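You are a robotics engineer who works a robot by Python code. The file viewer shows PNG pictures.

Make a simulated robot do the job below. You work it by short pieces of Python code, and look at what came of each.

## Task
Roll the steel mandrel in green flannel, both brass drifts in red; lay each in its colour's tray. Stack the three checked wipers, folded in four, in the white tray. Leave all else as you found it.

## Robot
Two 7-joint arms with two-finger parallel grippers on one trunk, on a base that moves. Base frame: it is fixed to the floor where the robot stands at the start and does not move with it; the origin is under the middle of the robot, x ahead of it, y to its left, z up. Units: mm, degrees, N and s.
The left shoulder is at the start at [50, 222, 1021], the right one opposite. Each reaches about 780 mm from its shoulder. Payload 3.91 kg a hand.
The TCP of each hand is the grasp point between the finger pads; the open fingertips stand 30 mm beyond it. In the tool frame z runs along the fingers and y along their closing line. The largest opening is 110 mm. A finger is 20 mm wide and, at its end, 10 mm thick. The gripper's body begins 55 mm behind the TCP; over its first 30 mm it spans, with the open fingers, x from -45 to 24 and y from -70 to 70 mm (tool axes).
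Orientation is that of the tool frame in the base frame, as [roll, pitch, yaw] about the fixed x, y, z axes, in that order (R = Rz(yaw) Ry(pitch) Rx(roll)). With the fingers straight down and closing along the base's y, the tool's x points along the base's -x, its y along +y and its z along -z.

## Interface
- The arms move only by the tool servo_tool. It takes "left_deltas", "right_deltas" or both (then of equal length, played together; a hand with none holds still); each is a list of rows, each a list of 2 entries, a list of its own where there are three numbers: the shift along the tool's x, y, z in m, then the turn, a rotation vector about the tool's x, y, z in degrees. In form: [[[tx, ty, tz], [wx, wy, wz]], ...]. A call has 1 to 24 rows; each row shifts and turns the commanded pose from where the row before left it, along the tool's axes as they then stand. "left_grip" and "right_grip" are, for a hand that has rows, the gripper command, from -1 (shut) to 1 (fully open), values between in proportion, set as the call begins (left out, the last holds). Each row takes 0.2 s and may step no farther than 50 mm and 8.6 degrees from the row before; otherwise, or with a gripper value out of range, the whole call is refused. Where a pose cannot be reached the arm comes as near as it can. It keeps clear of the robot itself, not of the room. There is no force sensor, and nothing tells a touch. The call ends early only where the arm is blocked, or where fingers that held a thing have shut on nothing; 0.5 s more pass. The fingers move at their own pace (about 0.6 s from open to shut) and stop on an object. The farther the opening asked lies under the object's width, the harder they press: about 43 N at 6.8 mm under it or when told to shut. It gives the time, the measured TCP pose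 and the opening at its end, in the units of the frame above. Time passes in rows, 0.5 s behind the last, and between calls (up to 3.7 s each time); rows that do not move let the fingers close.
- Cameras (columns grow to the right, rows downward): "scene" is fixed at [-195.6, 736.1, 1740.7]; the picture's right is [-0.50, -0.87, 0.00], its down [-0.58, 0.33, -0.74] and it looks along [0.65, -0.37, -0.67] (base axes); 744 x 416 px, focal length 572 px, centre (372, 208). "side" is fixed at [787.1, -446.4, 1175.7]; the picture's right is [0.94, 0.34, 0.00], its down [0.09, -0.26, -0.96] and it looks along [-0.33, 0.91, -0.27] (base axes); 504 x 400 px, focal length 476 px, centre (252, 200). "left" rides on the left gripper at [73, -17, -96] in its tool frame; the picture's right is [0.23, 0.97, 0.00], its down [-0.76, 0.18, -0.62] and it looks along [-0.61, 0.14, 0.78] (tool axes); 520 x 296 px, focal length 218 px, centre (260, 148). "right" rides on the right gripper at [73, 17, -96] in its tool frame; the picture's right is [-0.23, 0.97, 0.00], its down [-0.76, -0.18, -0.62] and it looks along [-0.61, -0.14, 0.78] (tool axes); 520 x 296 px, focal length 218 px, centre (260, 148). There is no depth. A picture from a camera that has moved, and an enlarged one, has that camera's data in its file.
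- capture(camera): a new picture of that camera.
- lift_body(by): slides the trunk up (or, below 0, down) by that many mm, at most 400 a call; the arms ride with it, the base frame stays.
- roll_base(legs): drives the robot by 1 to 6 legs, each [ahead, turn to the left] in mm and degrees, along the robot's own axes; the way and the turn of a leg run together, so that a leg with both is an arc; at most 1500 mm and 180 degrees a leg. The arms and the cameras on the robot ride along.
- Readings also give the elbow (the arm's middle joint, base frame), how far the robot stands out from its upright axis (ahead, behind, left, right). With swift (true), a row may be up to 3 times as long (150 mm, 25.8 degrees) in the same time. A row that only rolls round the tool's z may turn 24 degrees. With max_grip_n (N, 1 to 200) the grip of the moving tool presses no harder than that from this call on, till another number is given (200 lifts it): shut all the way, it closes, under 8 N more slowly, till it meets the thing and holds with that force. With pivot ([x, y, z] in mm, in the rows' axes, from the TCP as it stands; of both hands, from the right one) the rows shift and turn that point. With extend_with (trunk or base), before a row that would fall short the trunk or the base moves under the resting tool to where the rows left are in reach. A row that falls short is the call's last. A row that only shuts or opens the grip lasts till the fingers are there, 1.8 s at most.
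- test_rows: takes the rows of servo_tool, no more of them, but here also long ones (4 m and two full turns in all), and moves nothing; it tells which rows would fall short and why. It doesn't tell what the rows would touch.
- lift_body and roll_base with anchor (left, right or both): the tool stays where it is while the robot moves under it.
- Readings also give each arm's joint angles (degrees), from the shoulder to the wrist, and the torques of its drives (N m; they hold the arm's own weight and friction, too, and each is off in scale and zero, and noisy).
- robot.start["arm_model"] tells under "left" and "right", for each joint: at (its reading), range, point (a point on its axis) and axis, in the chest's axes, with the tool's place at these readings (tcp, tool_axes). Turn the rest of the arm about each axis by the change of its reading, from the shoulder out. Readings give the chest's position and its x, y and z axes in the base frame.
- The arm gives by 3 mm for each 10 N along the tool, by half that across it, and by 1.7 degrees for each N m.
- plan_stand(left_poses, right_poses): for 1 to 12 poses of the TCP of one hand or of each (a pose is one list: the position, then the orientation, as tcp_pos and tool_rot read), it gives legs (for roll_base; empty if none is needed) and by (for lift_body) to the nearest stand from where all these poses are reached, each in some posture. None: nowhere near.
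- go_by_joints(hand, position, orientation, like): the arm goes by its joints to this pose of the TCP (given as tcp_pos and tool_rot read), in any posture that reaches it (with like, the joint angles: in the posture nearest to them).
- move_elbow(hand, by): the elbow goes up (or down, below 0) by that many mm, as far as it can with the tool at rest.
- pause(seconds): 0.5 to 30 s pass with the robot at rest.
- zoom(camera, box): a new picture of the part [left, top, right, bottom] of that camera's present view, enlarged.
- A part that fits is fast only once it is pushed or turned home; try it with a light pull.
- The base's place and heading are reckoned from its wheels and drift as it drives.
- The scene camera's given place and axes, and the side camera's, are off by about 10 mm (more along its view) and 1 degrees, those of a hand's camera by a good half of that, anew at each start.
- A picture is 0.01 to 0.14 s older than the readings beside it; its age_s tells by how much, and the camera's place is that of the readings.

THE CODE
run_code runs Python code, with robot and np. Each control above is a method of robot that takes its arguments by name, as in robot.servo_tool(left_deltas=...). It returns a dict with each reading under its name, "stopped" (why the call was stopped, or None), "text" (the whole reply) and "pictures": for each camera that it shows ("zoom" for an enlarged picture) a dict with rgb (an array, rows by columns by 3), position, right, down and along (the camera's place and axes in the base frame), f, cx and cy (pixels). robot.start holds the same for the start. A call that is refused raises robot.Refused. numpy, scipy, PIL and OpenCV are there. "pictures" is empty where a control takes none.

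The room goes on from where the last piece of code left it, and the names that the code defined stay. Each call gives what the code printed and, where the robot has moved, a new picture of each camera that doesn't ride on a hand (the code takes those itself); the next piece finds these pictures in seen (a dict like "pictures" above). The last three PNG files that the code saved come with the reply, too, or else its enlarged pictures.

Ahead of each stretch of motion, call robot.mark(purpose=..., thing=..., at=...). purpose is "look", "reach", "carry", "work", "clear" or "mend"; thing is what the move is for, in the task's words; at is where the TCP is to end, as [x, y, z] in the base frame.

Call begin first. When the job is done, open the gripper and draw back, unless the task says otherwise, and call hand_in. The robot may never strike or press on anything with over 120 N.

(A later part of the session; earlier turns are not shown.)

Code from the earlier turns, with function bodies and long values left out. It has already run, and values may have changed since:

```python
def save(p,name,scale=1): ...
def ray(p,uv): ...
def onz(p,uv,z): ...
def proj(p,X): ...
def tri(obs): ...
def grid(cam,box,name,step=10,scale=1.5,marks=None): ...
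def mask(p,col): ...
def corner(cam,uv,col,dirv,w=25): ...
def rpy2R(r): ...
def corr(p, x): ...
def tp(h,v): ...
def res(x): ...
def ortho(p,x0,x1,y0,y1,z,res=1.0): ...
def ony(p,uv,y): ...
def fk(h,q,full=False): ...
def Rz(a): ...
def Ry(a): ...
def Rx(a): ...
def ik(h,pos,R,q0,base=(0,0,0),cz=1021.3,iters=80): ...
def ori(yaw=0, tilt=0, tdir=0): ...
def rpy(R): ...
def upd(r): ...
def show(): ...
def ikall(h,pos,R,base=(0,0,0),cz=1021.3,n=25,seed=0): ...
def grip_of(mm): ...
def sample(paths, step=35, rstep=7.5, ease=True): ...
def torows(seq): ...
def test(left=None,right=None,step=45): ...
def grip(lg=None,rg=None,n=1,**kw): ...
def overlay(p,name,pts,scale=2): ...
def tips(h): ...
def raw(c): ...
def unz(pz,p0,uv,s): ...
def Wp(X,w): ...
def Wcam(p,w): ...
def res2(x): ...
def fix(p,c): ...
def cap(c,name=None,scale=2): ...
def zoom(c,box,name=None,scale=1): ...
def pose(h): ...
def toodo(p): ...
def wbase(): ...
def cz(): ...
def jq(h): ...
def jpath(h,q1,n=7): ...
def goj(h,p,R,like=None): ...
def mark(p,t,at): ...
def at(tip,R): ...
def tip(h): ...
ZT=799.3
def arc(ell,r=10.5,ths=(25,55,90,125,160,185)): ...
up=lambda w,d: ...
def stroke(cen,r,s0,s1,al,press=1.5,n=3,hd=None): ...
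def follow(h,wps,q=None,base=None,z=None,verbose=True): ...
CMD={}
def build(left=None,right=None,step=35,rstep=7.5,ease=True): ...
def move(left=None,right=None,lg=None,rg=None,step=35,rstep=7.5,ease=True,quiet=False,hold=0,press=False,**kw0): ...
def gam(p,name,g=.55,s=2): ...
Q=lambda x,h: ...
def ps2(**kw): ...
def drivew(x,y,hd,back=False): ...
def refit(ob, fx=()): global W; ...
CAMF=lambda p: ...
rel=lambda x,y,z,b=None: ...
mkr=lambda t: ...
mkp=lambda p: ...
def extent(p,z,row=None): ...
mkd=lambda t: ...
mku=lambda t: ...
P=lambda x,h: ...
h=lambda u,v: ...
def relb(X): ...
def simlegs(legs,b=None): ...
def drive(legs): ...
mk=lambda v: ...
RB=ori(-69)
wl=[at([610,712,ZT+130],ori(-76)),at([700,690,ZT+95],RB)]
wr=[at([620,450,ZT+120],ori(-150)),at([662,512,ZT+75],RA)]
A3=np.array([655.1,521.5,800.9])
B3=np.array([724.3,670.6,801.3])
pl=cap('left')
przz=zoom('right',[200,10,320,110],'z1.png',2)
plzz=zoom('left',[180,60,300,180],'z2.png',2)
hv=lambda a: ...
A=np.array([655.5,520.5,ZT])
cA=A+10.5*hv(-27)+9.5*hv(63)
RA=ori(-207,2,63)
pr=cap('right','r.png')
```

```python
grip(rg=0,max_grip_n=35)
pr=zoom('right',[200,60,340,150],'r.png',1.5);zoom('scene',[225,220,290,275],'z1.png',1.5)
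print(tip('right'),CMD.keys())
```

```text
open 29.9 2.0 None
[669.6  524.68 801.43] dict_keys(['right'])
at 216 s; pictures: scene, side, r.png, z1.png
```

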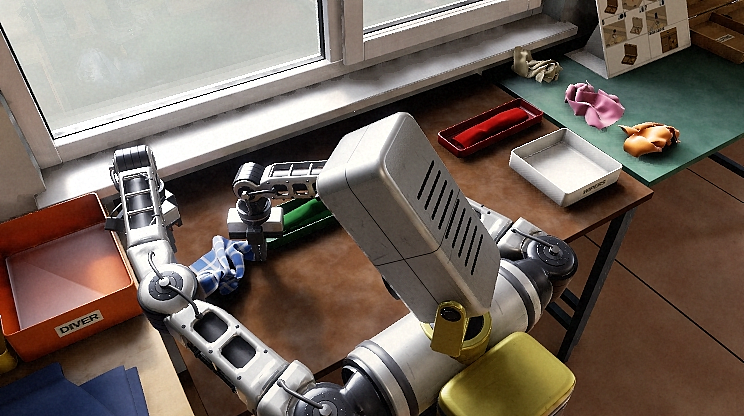

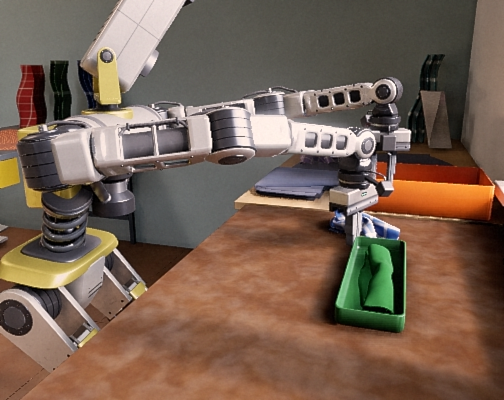

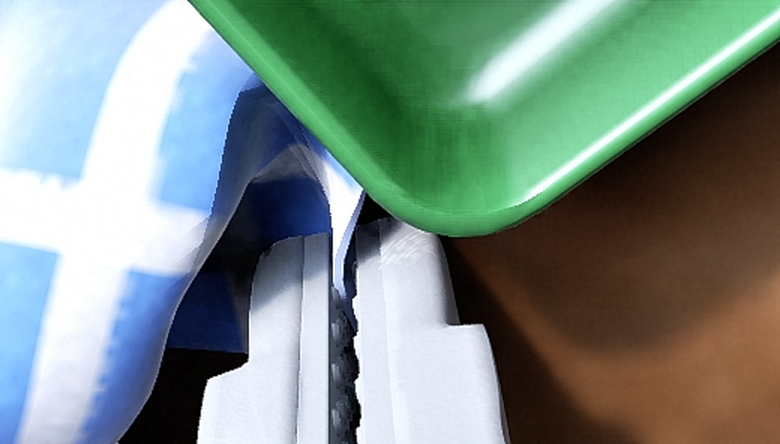

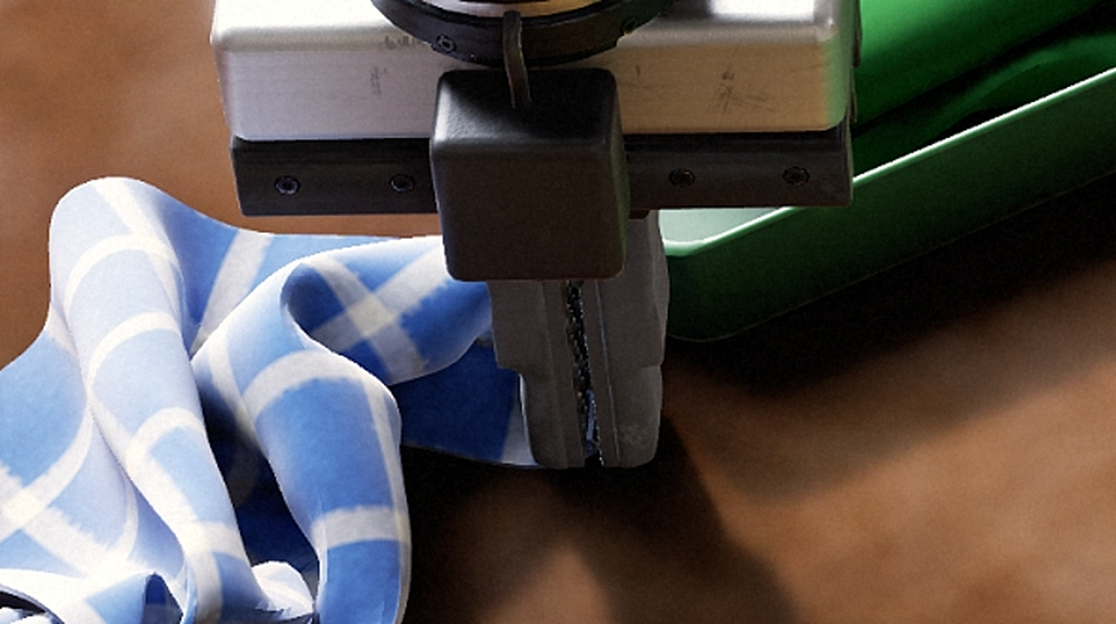

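```python
B=np.array([724.5,670.8,ZT]);cB=B+12*hv(-70)+11*hv(-160);RB=ori(-70,2,-160)
wr=[at([664,520,ZT+45],ori(-195)),at([690,465,ZT+65],ori(-135))]
wl=[at(tip('left')+[3,-8,-10],RB),at(cB+[0,4,55],RB)]
test(left=wl,right=wr)
mark('reach','blue checked wiper',at(cB,RB)[0])
move(left=wl,right=wr,step=25,rstep=8.3)
pl=cap('left','l.png');pr=cap('right','r.png');zoom('scene',[165,190,310,320],'z1.png',1.5)
```

```text
every row is in reach
left tip [719.57 659.83 854.12] err [ 1.3   0.07 -0.18] rot err 0.1 open 29.9 q [ 94.   9. -85.  25.  88. -98. -61.] el [435.0, 678.0, 1044.0]
right tip [688.79 465.03 864.5 ] err [-1.17  0.07  0.2 ] rot err 0.2 open 1.8 q [ 104.   -4. -108.   40.  -67.   89.    4.] el [484.0, 249.0, 1084.0]
at 219 s; pictures: scene, side, l.png, r.png, z1.png
```

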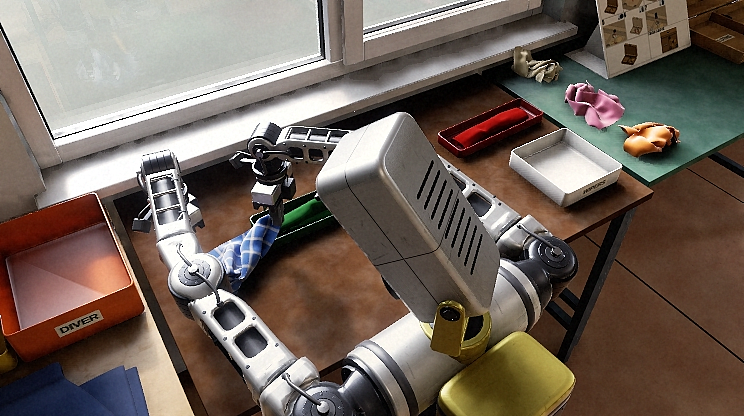

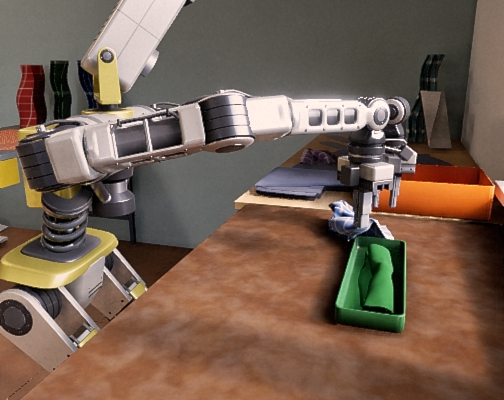

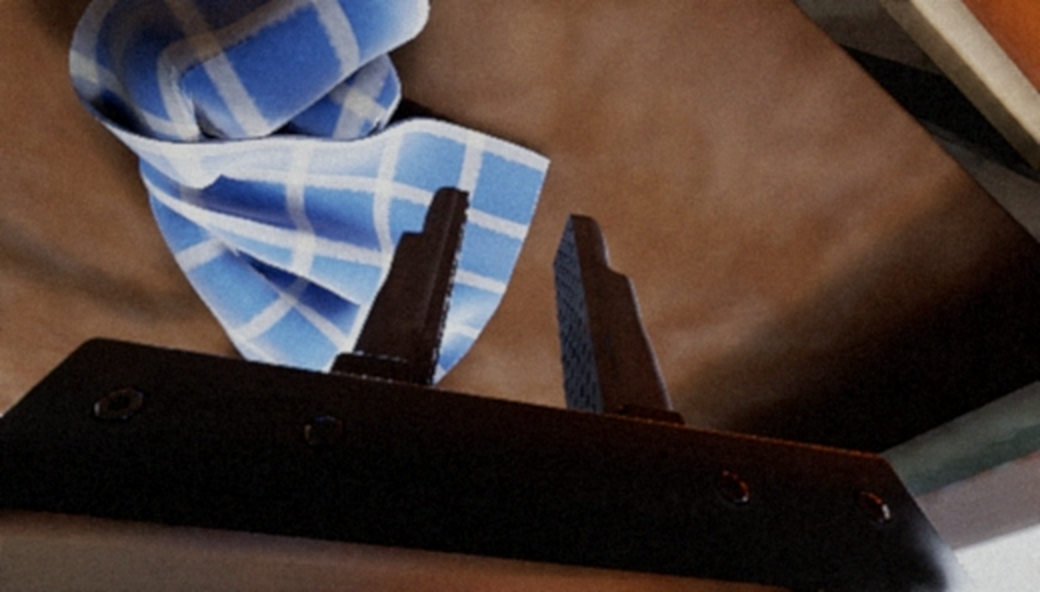

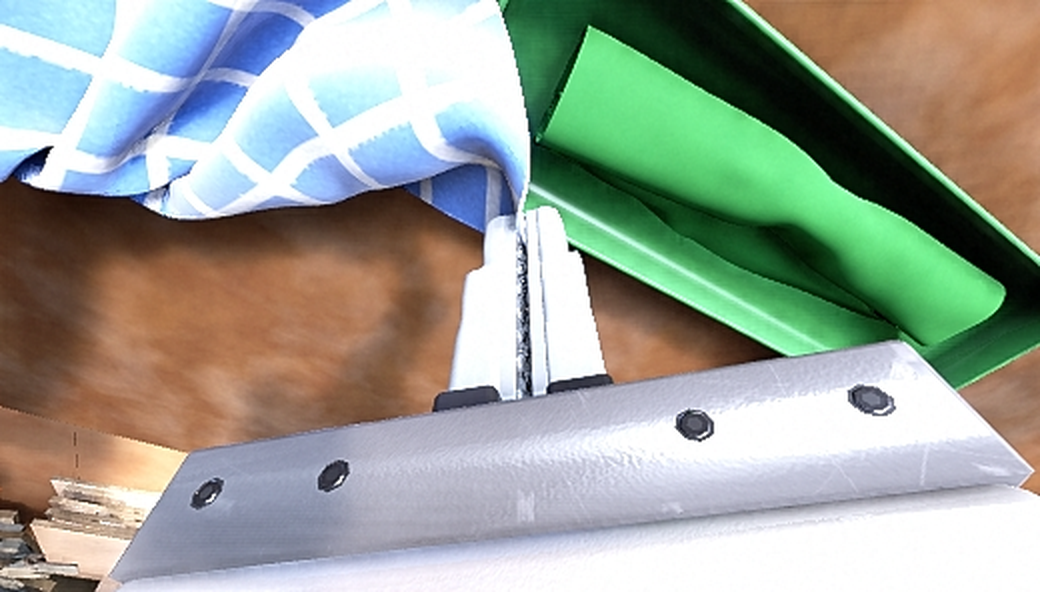

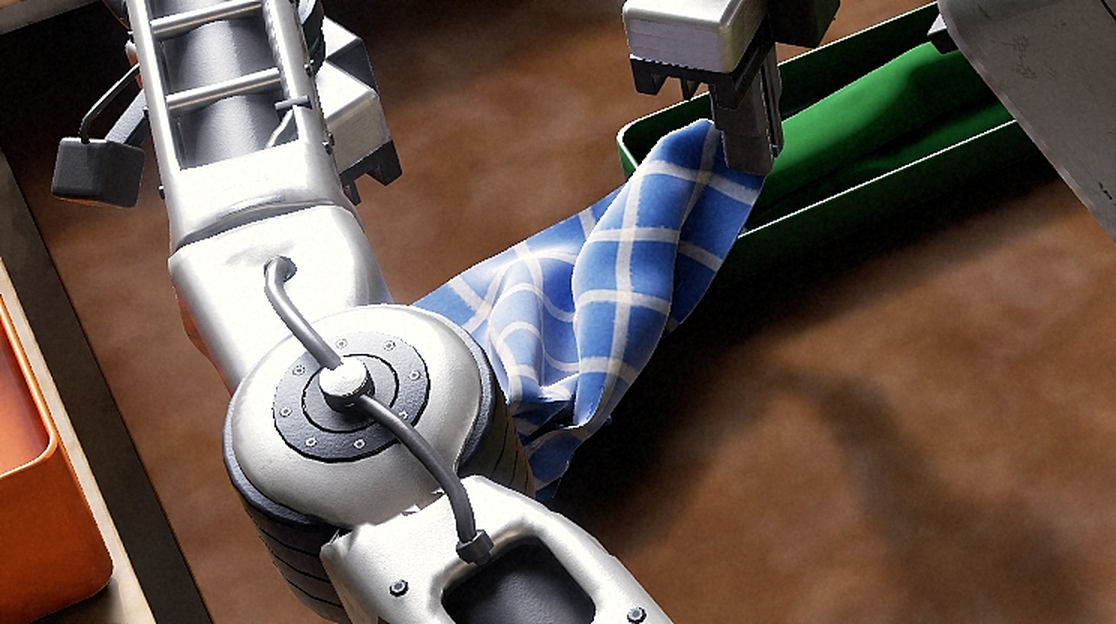

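```python
plzz=zoom('left',[200,50,310,190],'z2.png',2)
ortho(plzz,660,780,580,720,801.3,0.15).save('o2.png')
print(onz(pl,h(550,160),801.3),onz(pl,h(523,240),801.3),onz(pl,h(475,133),801.3))
```

```text
[728.1  668.93 801.3 ] [739.86 631.11 801.3 ] [697.27 661.21 801.3 ]
at 219 s; pictures: z2.png, o2.png
```

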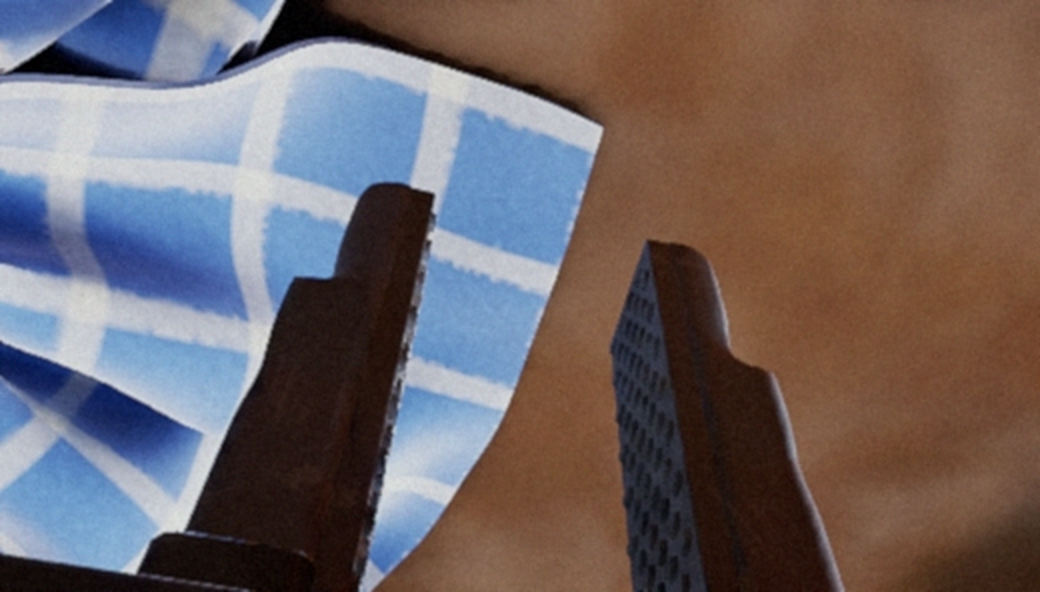

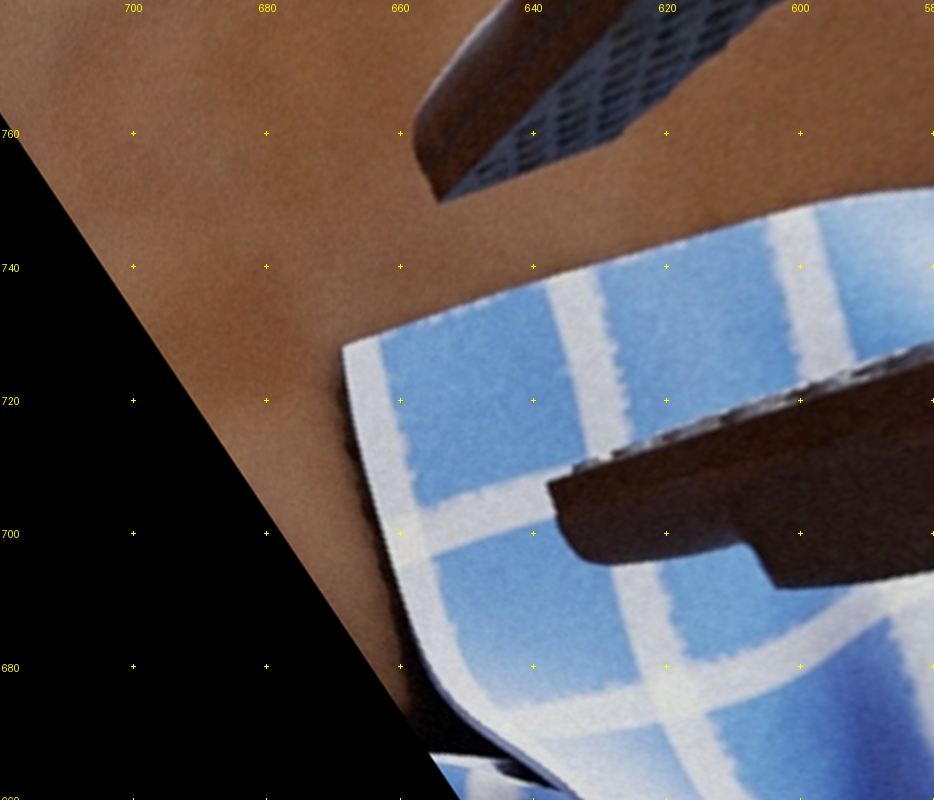

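```python
B=np.array([728,668.7,ZT]);cB=B+11*hv(-72)+10*hv(-162);RB=ori(-72,2,-162)
w=[at(cB+[0,0,7],RB),at(cB+[0,0,-0.8],RB)]
test(left=w)
move(left=w,lg=28,step=20,press=True)
grip(lg=0,max_grip_n=35)
pl=zoom('left',[190,50,330,160],'l.png',1.5)
```

```text
every row is in reach
left tip [721.06 654.69 801.02] err [-0.77 -0.49  2.52] rot err 0.2 open 26.8 q [ 89.   9. -85.  26.  86. -93. -62.] el [436.0, 676.0, 1017.0]
open 0.9 1.8 None
at 222 s; pictures: scene, side, l.png
```

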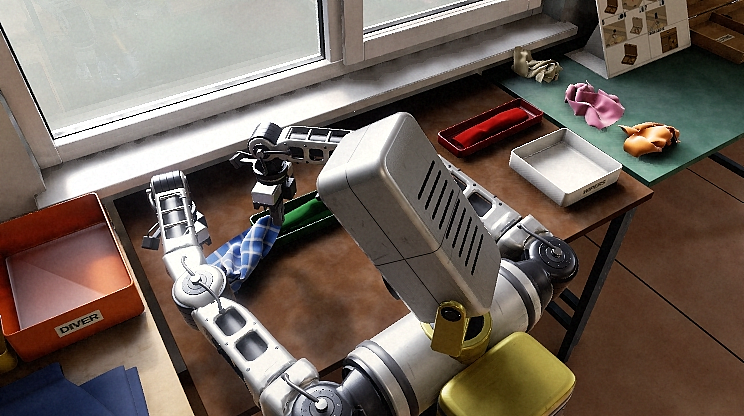

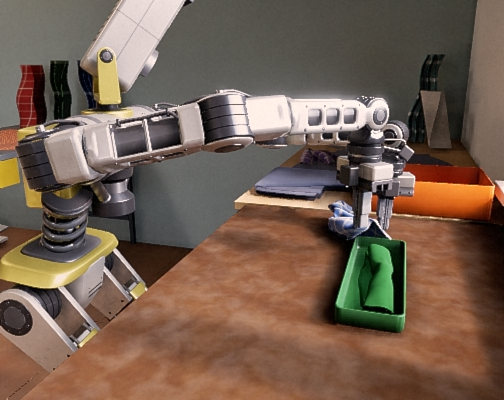

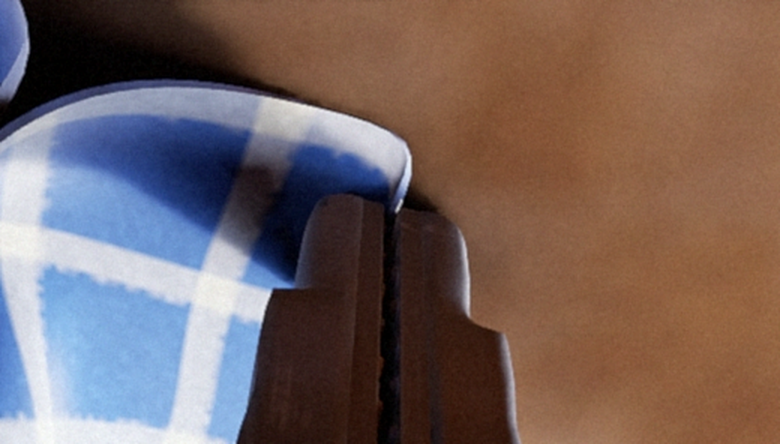

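```python
b=wbase();print(b);hd=b[2]
def two(c,sep,hd,tilt,z,dyaw=0):
    c=np.array([c[0],c[1],ZT+z]);v=hv(hd+90)
    return at(c+v*sep/2,ori(hd-90+dyaw,tilt,hd)),at(c-v*sep/2,ori(hd-90-dyaw,tilt,hd))
def infront(d): 
    b=wbase();return np.array([b[0],b[1],0])+d*hv(b[2])
L1=at(cB+[-15,-5,70],ori(-78,4,0));R1=at([680,440,ZT+100],ori(-110,4,0))
L2,R2=two([610,505],222,hd-3,14,200)
L3,R3=two(infront(400),228,hd,25,300)
test(left=[L1,L2,L3],right=[R1,R2,R3])
follow('left',[L1,L2,L3]);follow('right',[R1,R2,R3]);
```

```text
(np.float64(128.01923774962398), np.float64(396.0931426339924), np.float64(7.169158222164259))
every row is in reach
   [705. 650. 899.] [ 94.  21. -83.  51.  86. -95. -55.] 0.2 [ 422.  743. 1045.]
   [ 595.  615. 1028.] [ 108.   35.  -78.   90.   94. -103.  -38.] 0.0 [ 369.  809. 1102.]
   [ 498.  558. 1126.] [ 124.   33.  -74.  104.  103. -109.  -16.] 0.0 [ 342.  795. 1171.]
   [678. 440. 929.] [ 109.    5. -106.   56.  -70.   87.  -14.] 0.1 [ 487.  212. 1114.]
   [ 611.  394. 1028.] [ 125.   20. -101.   85.  -71.   89.  -24.] 0.0 [ 452.  127. 1179.]
   [ 527.  331. 1126.] [141.  35. -94. 104. -67.  95. -21.] 0.0 [ 387.   51. 1218.]
at 222 s; pictures: scene, side
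```

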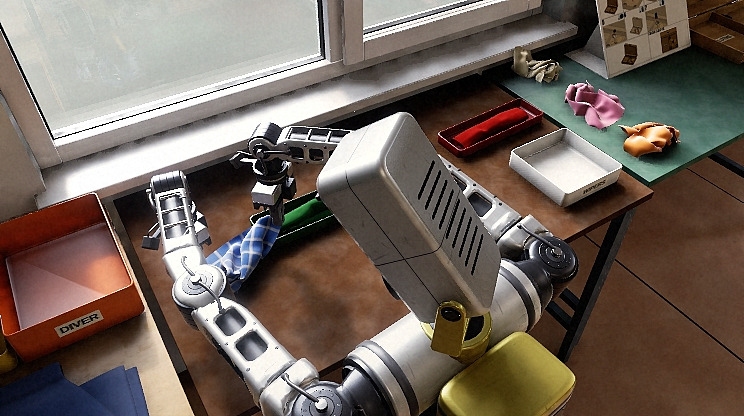

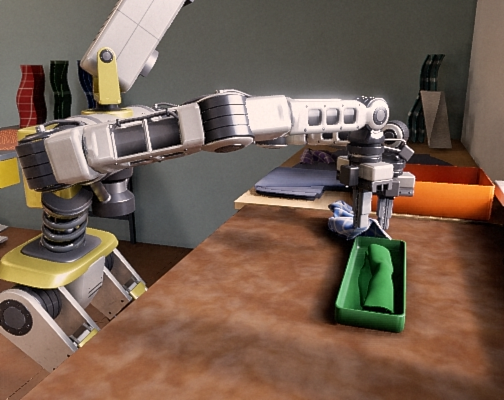

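```python
L3,R3=two(infront(420),228,hd,25,300)
mark('work','blue checked wiper',L3[0])
move(left=[L1,L2,L3],right=[R1,R2,R3],step=32)
pl=cap('left','l.png');pd=zoom('side',[130,60,400,274],'z2.png',2);ps=zoom('scene',[130,100,400,330],'z1.png',2)
```

```text
left tip [ 531.59  560.87 1100.19] err [ 1.14 -0.79  0.91] rot err 0.1 open 0.9 q [ 130.   33.  -84.  100.  105. -102.  -21.] el [322.0, 781.0, 1191.0]
right tip [ 559.41  336.3  1099.13] err [ 0.39  0.96 -0.19] rot err 0.2 open 1.8 q [139.  33. -95. 100. -69.  95. -23.] el [392.0, 48.0, 1216.0]
at 226 s; pictures: scene, side, l.png, z2.png, z1.png
```

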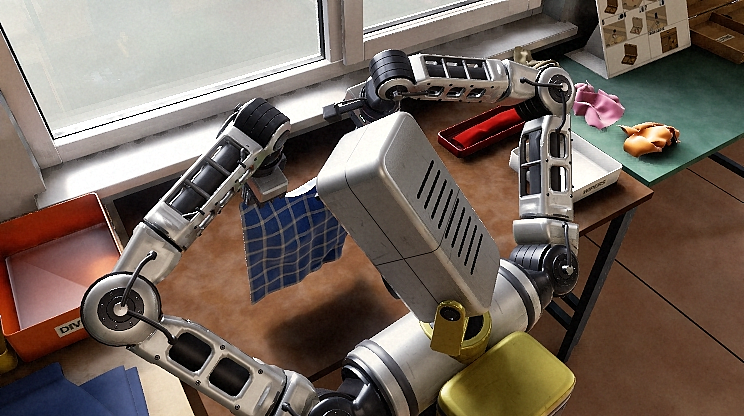

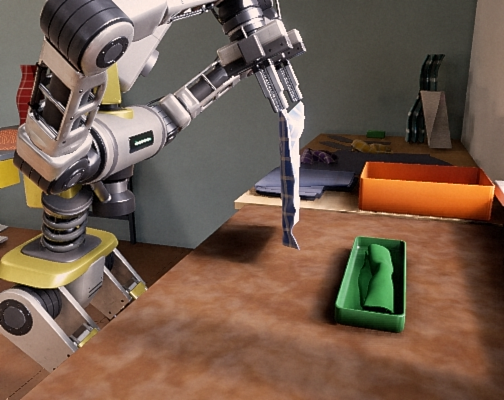

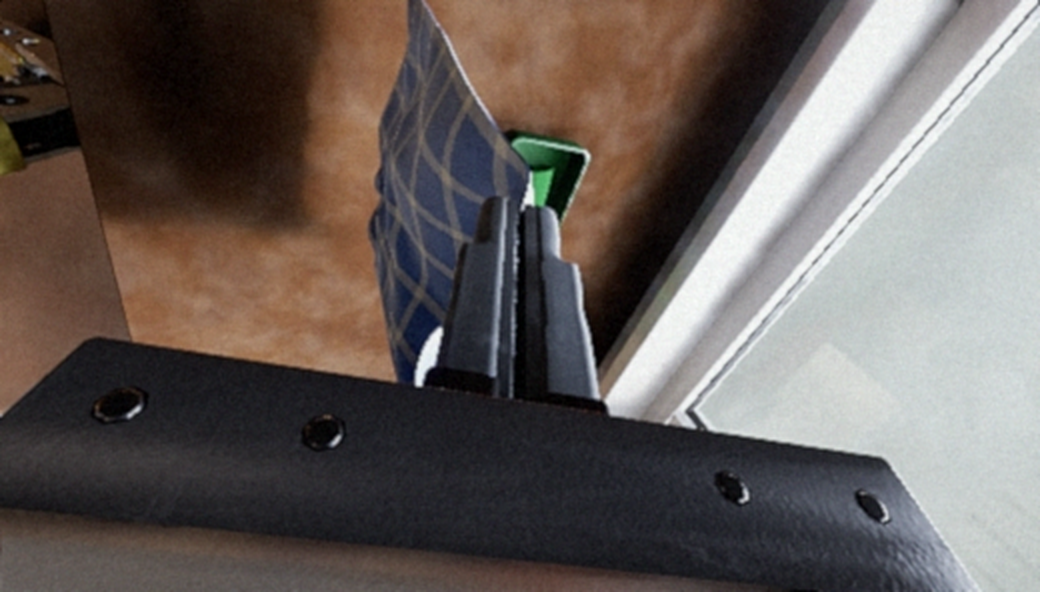

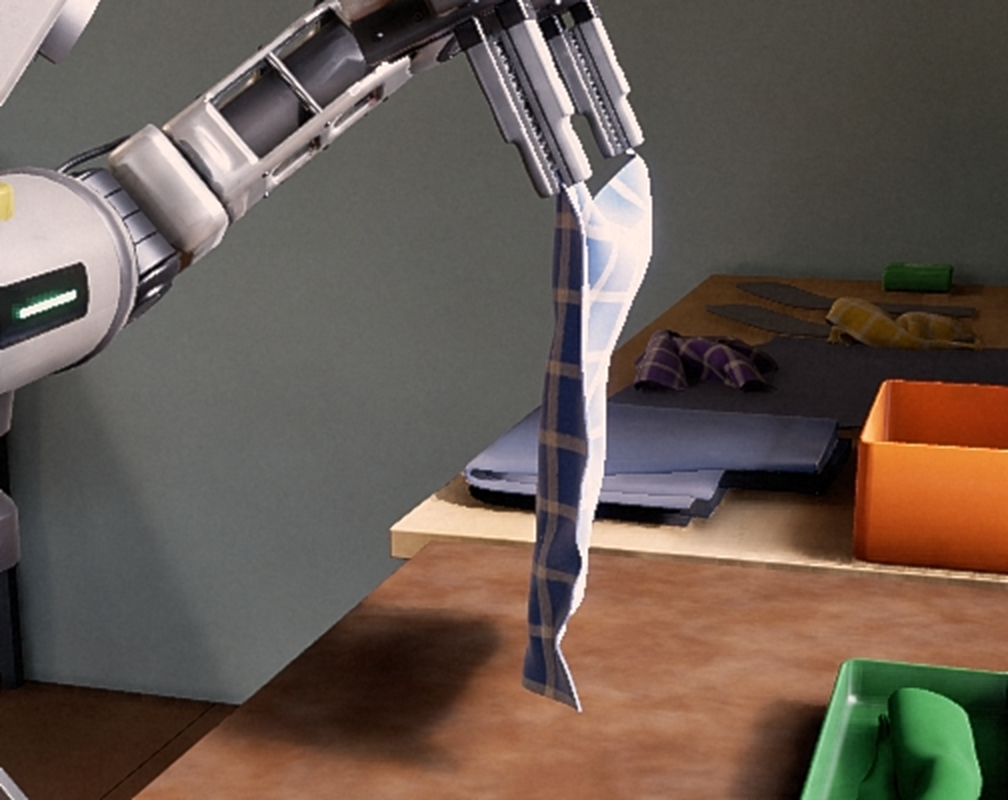

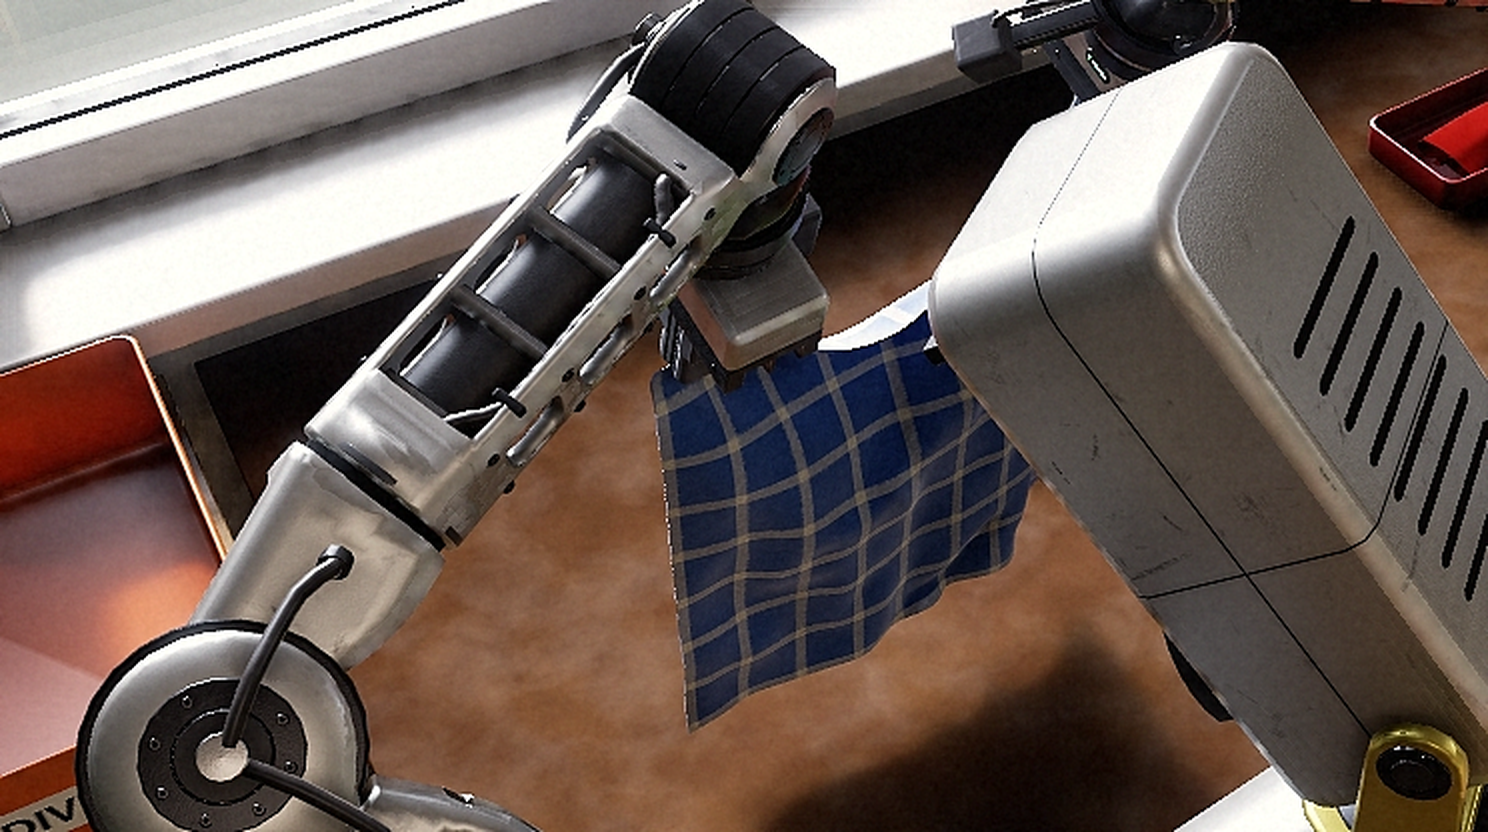

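```python
print('D',tri([(ps,h(1012,565)),(pd,h(581,711))]))
print('C',tri([(ps,h(690,733)),(pd,h(524,686))]))
pr=cap('right','r.png')
pd2=zoom('side',[250,85,334,152],'z2.png',2)
print(tips('left'),tips('right'))
```

```text
D (array([562.71, 381.97, 828.99]), [2.1, 2.1])
C (array([513.25, 571.13, 795.36]), [49.3, 49.3])
{'l+1+1': array([ 530.75,  570.84, 1100.4 ]), 'l+1-1': array([ 529.94,  570.74, 1100.02]), 'l-1+1': array([ 533.24,  551.  , 1100.36]), 'l-1-1': array([ 532.43,  550.9 , 1099.98])} {'r+1+1': array([ 558.95,  346.32, 1099.48]), 'r+1-1': array([ 557.34,  346.11, 1098.72]), 'r-1+1': array([ 561.48,  326.48, 1099.55]), 'r-1-1': array([ 559.87,  326.27, 1098.79])}
at 229 s; pictures: r.png, z2.png
```

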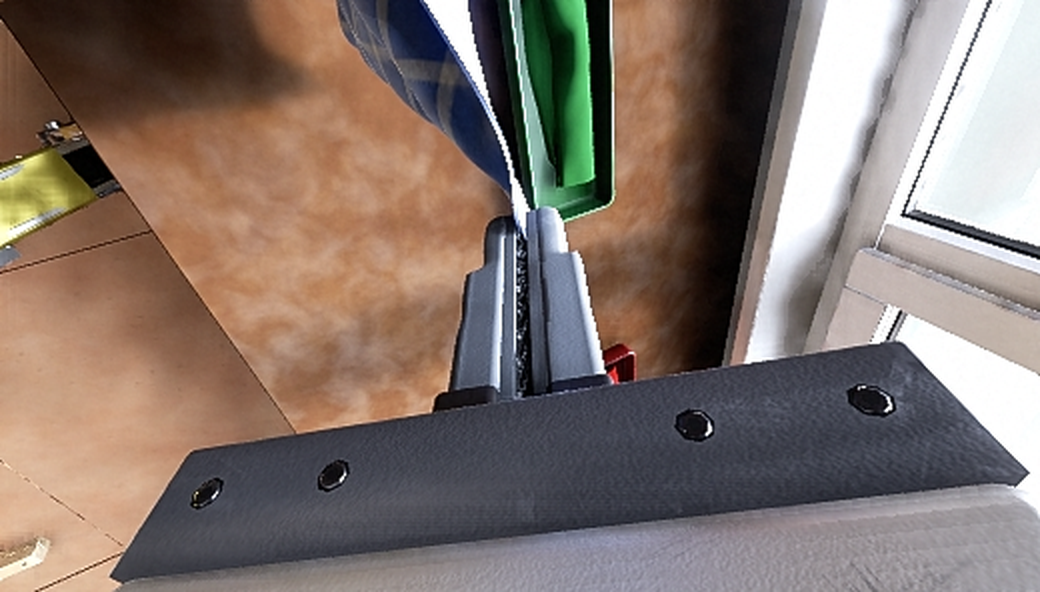

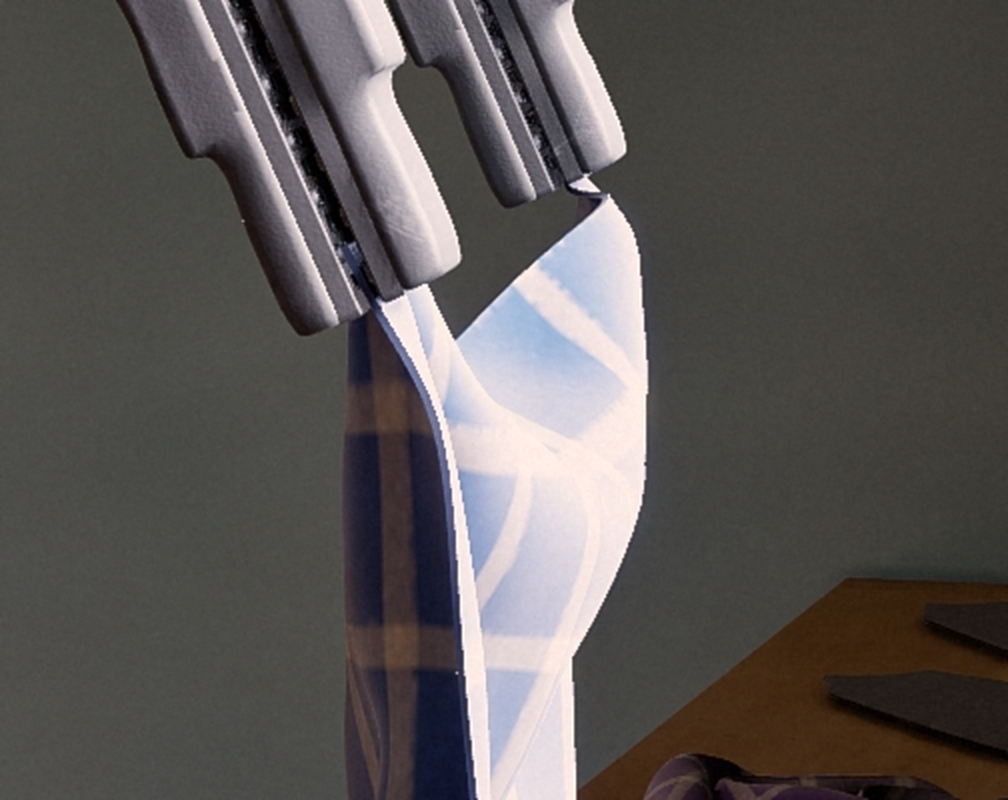

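```python
def onplane(p,uv,P0,n):
    d=ray(p,uv);d=d[1] if isinstance(d,tuple) else d;o=np.array(p['position']);return o+d*((P0-o)@n)/(d@n)
n=hv(hd);P0=(tip('left')+tip('right'))/2
for nm,uv in [('C',(690,733)),('B',(655,378)),('b2',(1012,565))]: print(nm,onplane(ps,h(*uv),P0,n))
print('C tri',tri([(ps,h(690,733)),(pl,h(412,-3))]))
print('D', onplane(pd,h(581,711),tip('right')+[0,-15,0],hv(hd+90)))
zoom('left',[215,50,305,130],'l.png',1.5)
zoom('side',[283,92,313,116],'z2.png',2)
zoom('right',[215,60,305,140],'r.png',1.5);
```

```text
C [526.81 597.14 848.91]
B [ 529.62  574.85 1096.05]
b2 [553.11 388.08 843.55]
C tri (array([568.34, 586.94, 797.26]), [2.2, 2.2])
D [576.99 323.51 851.96]
at 229 s; pictures: l.png, z2.png, r.png
```

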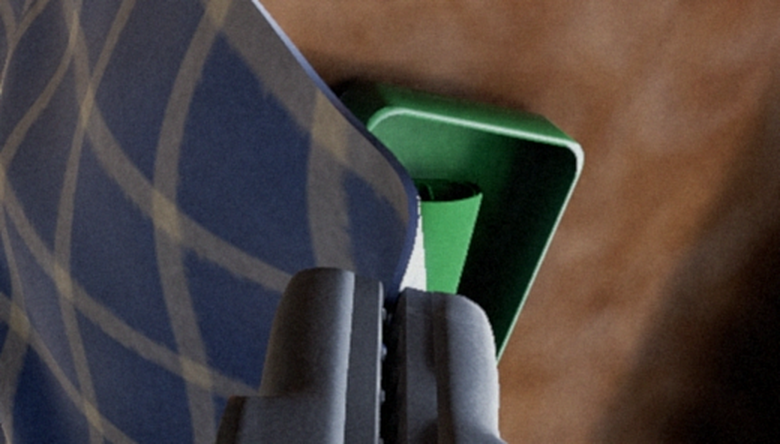

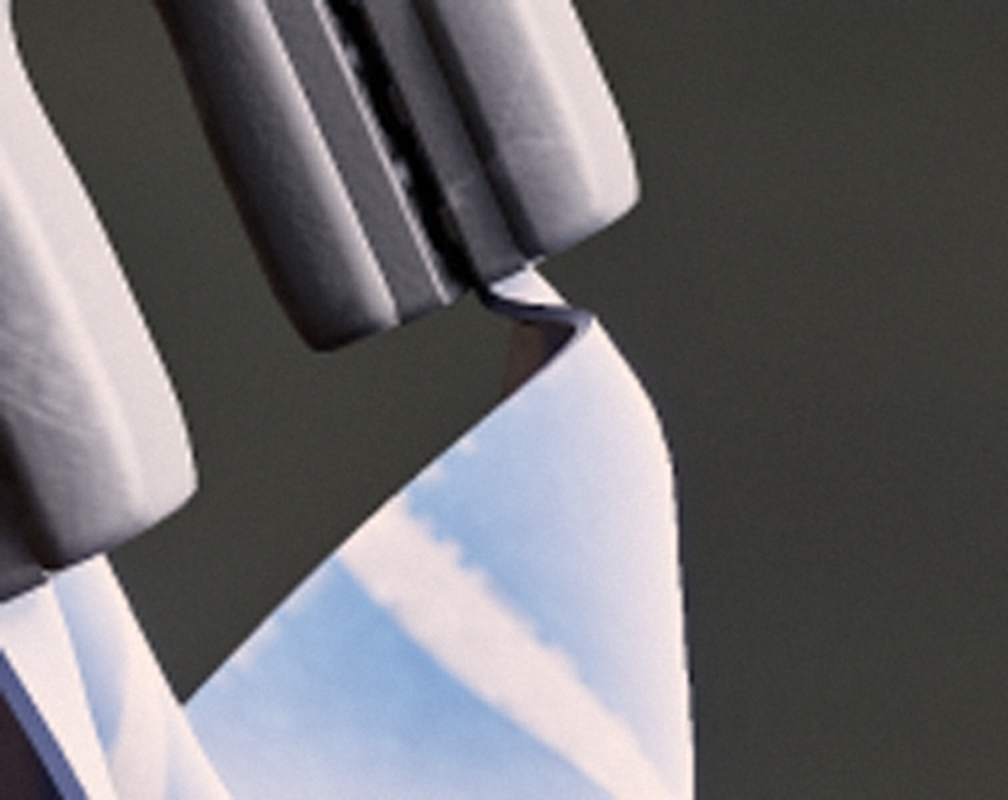

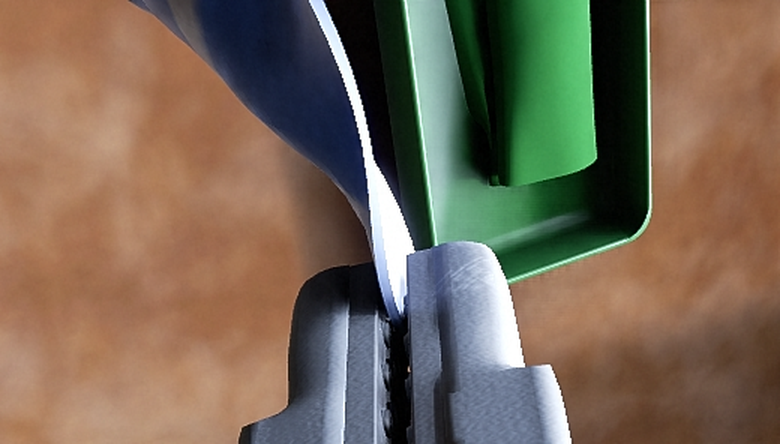

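```python
hd=5.0
cl=lambda x: np.array([x,452+(x-545)*np.tan(np.radians(hd))])
seq=[(645,272,25,238),(640,252,25,239),(612,228,25,239),(560,185,23,239),(500,132,18,239),(452,85,12,239)]
WL,WR=zip(*[two(cl(x),s,hd,t,z) for x,z,t,s in seq])
test(left=list(WL),right=list(WR))
follow('left',WL);follow('right',WR);
```

```text
every row is in reach
   [ 622.  578. 1098.] [121.  28. -87.  82.  95. -96. -37.] 0.0 [ 366.  773. 1163.]
   [ 617.  578. 1078.] [119.  30. -87.  87.  94. -94. -35.] 0.0 [ 365.  782. 1154.]
   [ 589.  576. 1054.] [119.  34. -87.  97.  94. -93. -28.] 0.0 [ 356.  800. 1145.]
   [ 538.  571. 1012.] [117.  39. -88. 112.  95. -92. -19.] 0.1 [ 344.  822. 1131.]
   [480. 566. 960.] [113.  43. -89. 126.  96. -91.  -9.] 0.2 [ 338.  836. 1114.]
   [435. 562. 914.] [109.  44. -91. 134.  97. -89.  -2.] 0.2 [ 339.  842. 1096.]
   [ 643.  341. 1098.] [ 130.   28. -100.   84.  -77.   90.  -33.] 0.0 [ 430.   89. 1195.]
   [ 638.  340. 1078.] [ 129.   29. -100.   89.  -78.   88.  -30.] 0.0 [ 431.   81. 1188.]
   [ 610.  338. 1054.] [ 129.   33. -100.   99.  -79.   86.  -23.] 0.0 [ 427.   64. 1183.]
   [ 559.  333. 1012.] [ 129.   37. -101.  113.  -79.   85.  -13.] 0.1 [ 422.   45. 1175.]
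   [501. 328. 960.] [ 127.   39. -102.  126.  -78.   82.   -3.] 0.2 [ 424.   36. 1163.]
   [456. 324. 914.] [ 123.   39. -104.  134.  -78.   79.    4.] 0.2 [ 433.   37. 1149.]
at 229 s; pictures: scene, side
```

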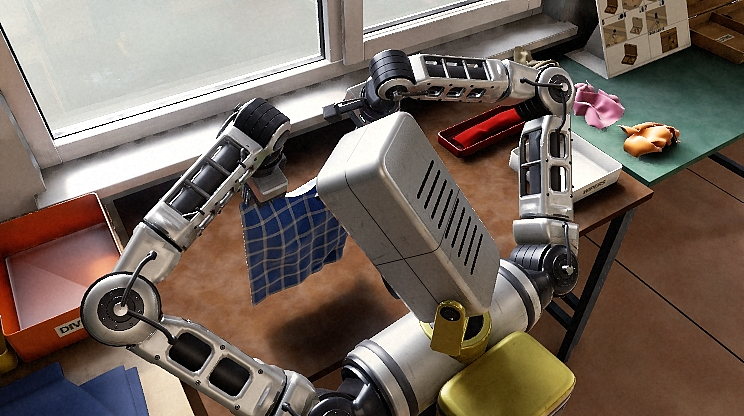

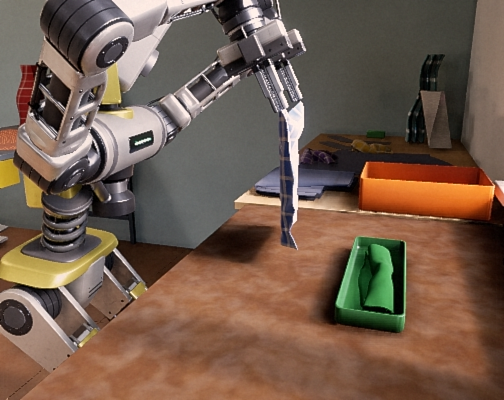

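```python
seq=[(640,280,25,238),(630,255,25,239),(602,229,25,239),(552,186,23,239),(495,135,18,239),(450,88,12,239)]
WL,WR=zip(*[two(cl(x),s,hd,t,z) for x,z,t,s in seq])
mark('work','blue checked wiper',WL[-1][0])
move(left=list(WL),right=list(WR),step=20)
pl=cap('left','l.png');pd=zoom('side',[130,130,380,330],'z2.png',2);ps=zoom('scene',[170,190,400,380],'z1.png',2)
```

```text
left tip [438.49 562.62 887.46] err [-1.09 -0.15  0.16] rot err 0.3 open 0.9 q [112.  44. -93. 134.  98. -88.  -2.] el [329.0, 830.0, 1106.0]
right tip [460.42 324.57 887.36] err [ 0.01 -0.08  0.06] rot err 0.1 open 1.8 q [ 125.   39. -105.  134.  -77.   78.    4.] el [426.0, 27.1, 1158.0]
at 233 s; pictures: scene, side, l.png, z2.png, z1.png
```

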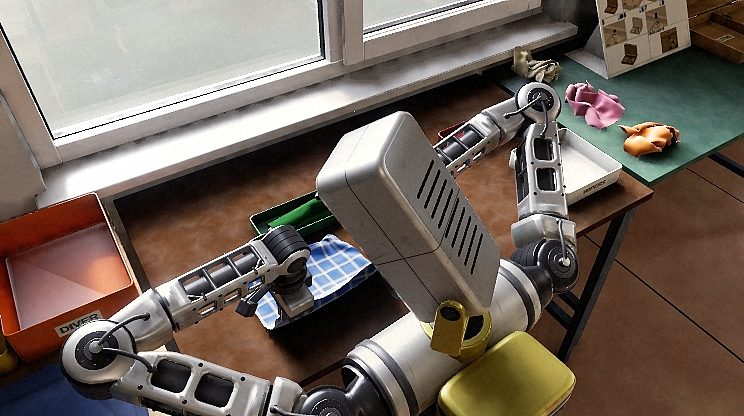

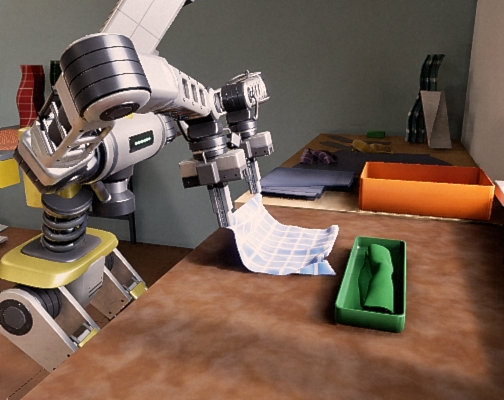

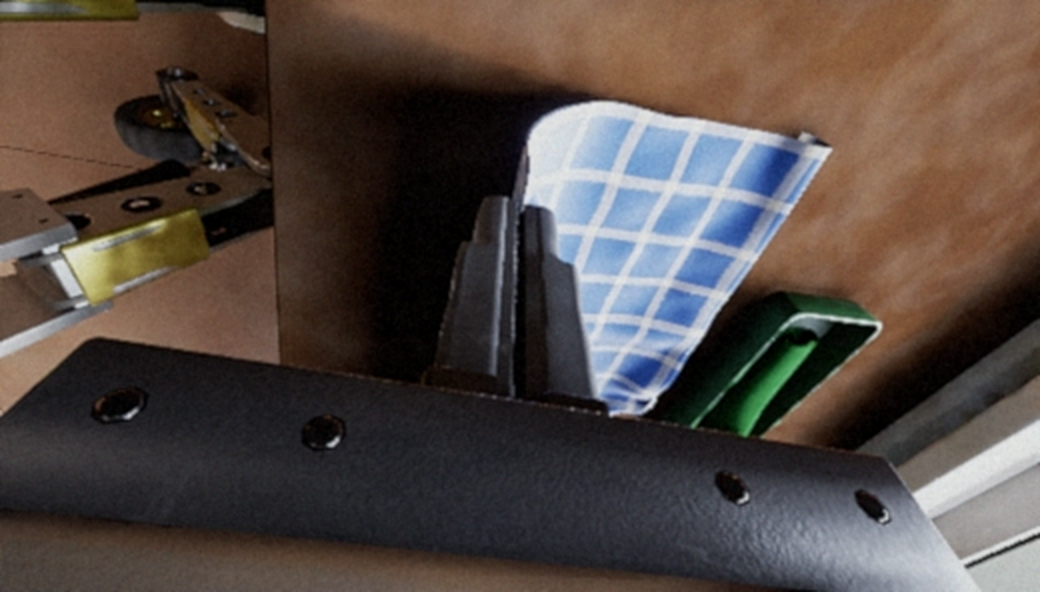

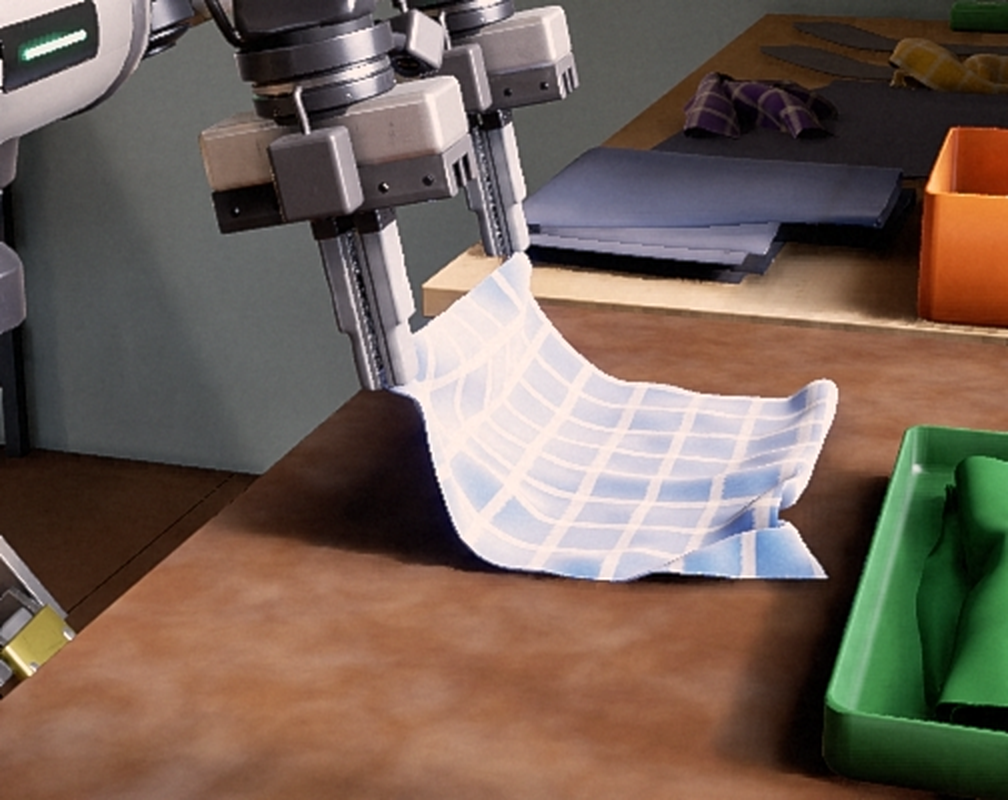

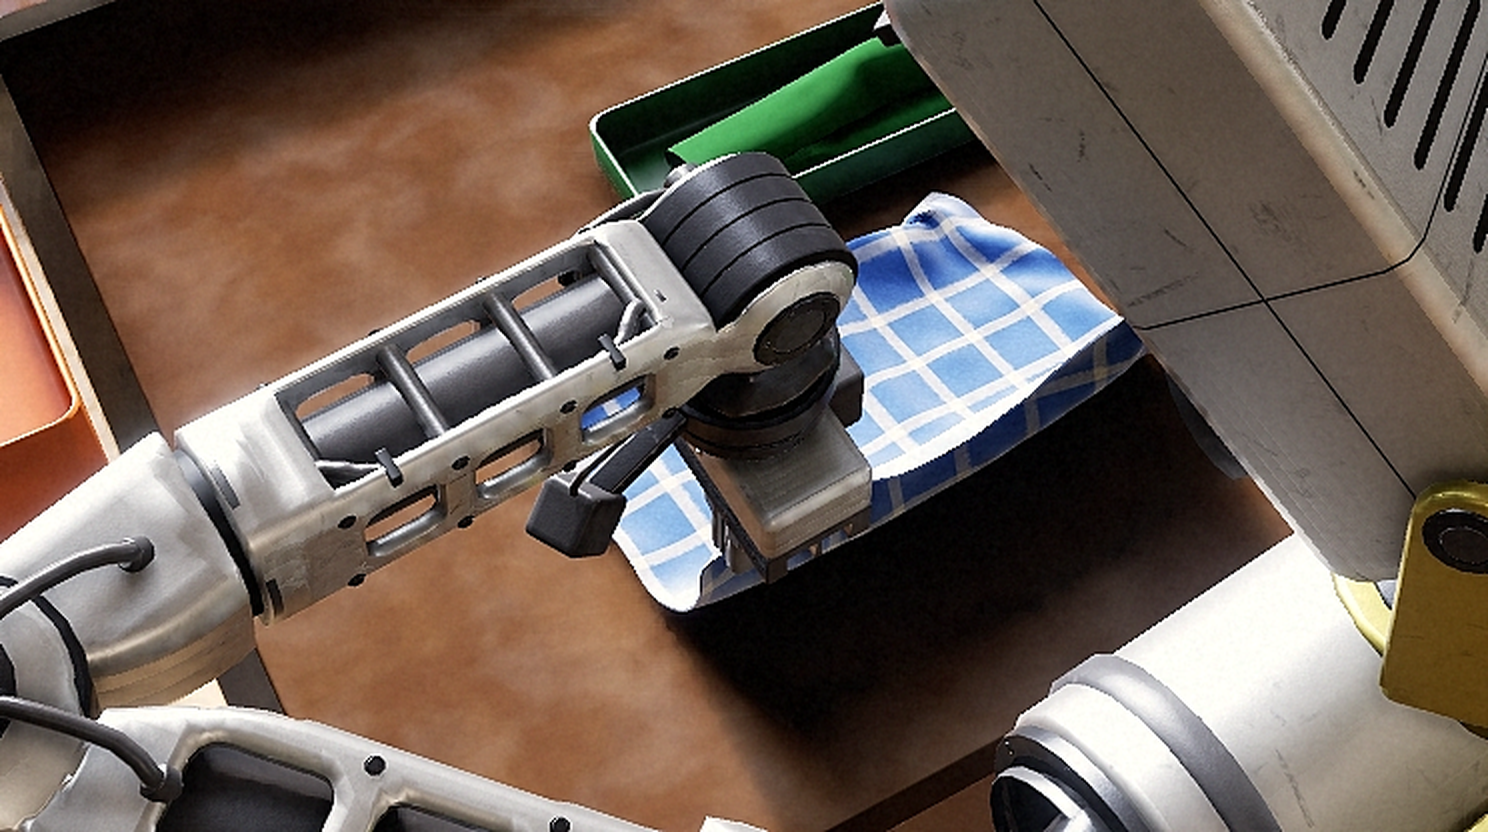

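```python
pd=zoom('side',[275,215,355,279],'z2.png',2);gam(pd,'z2.png',1.3,2)
pl2=zoom('left',[330,40,450,220],'l.png',2)
pr=cap('right','r.png')
```

```text
at 233 s; pictures: z2.png, l.png, r.png
```

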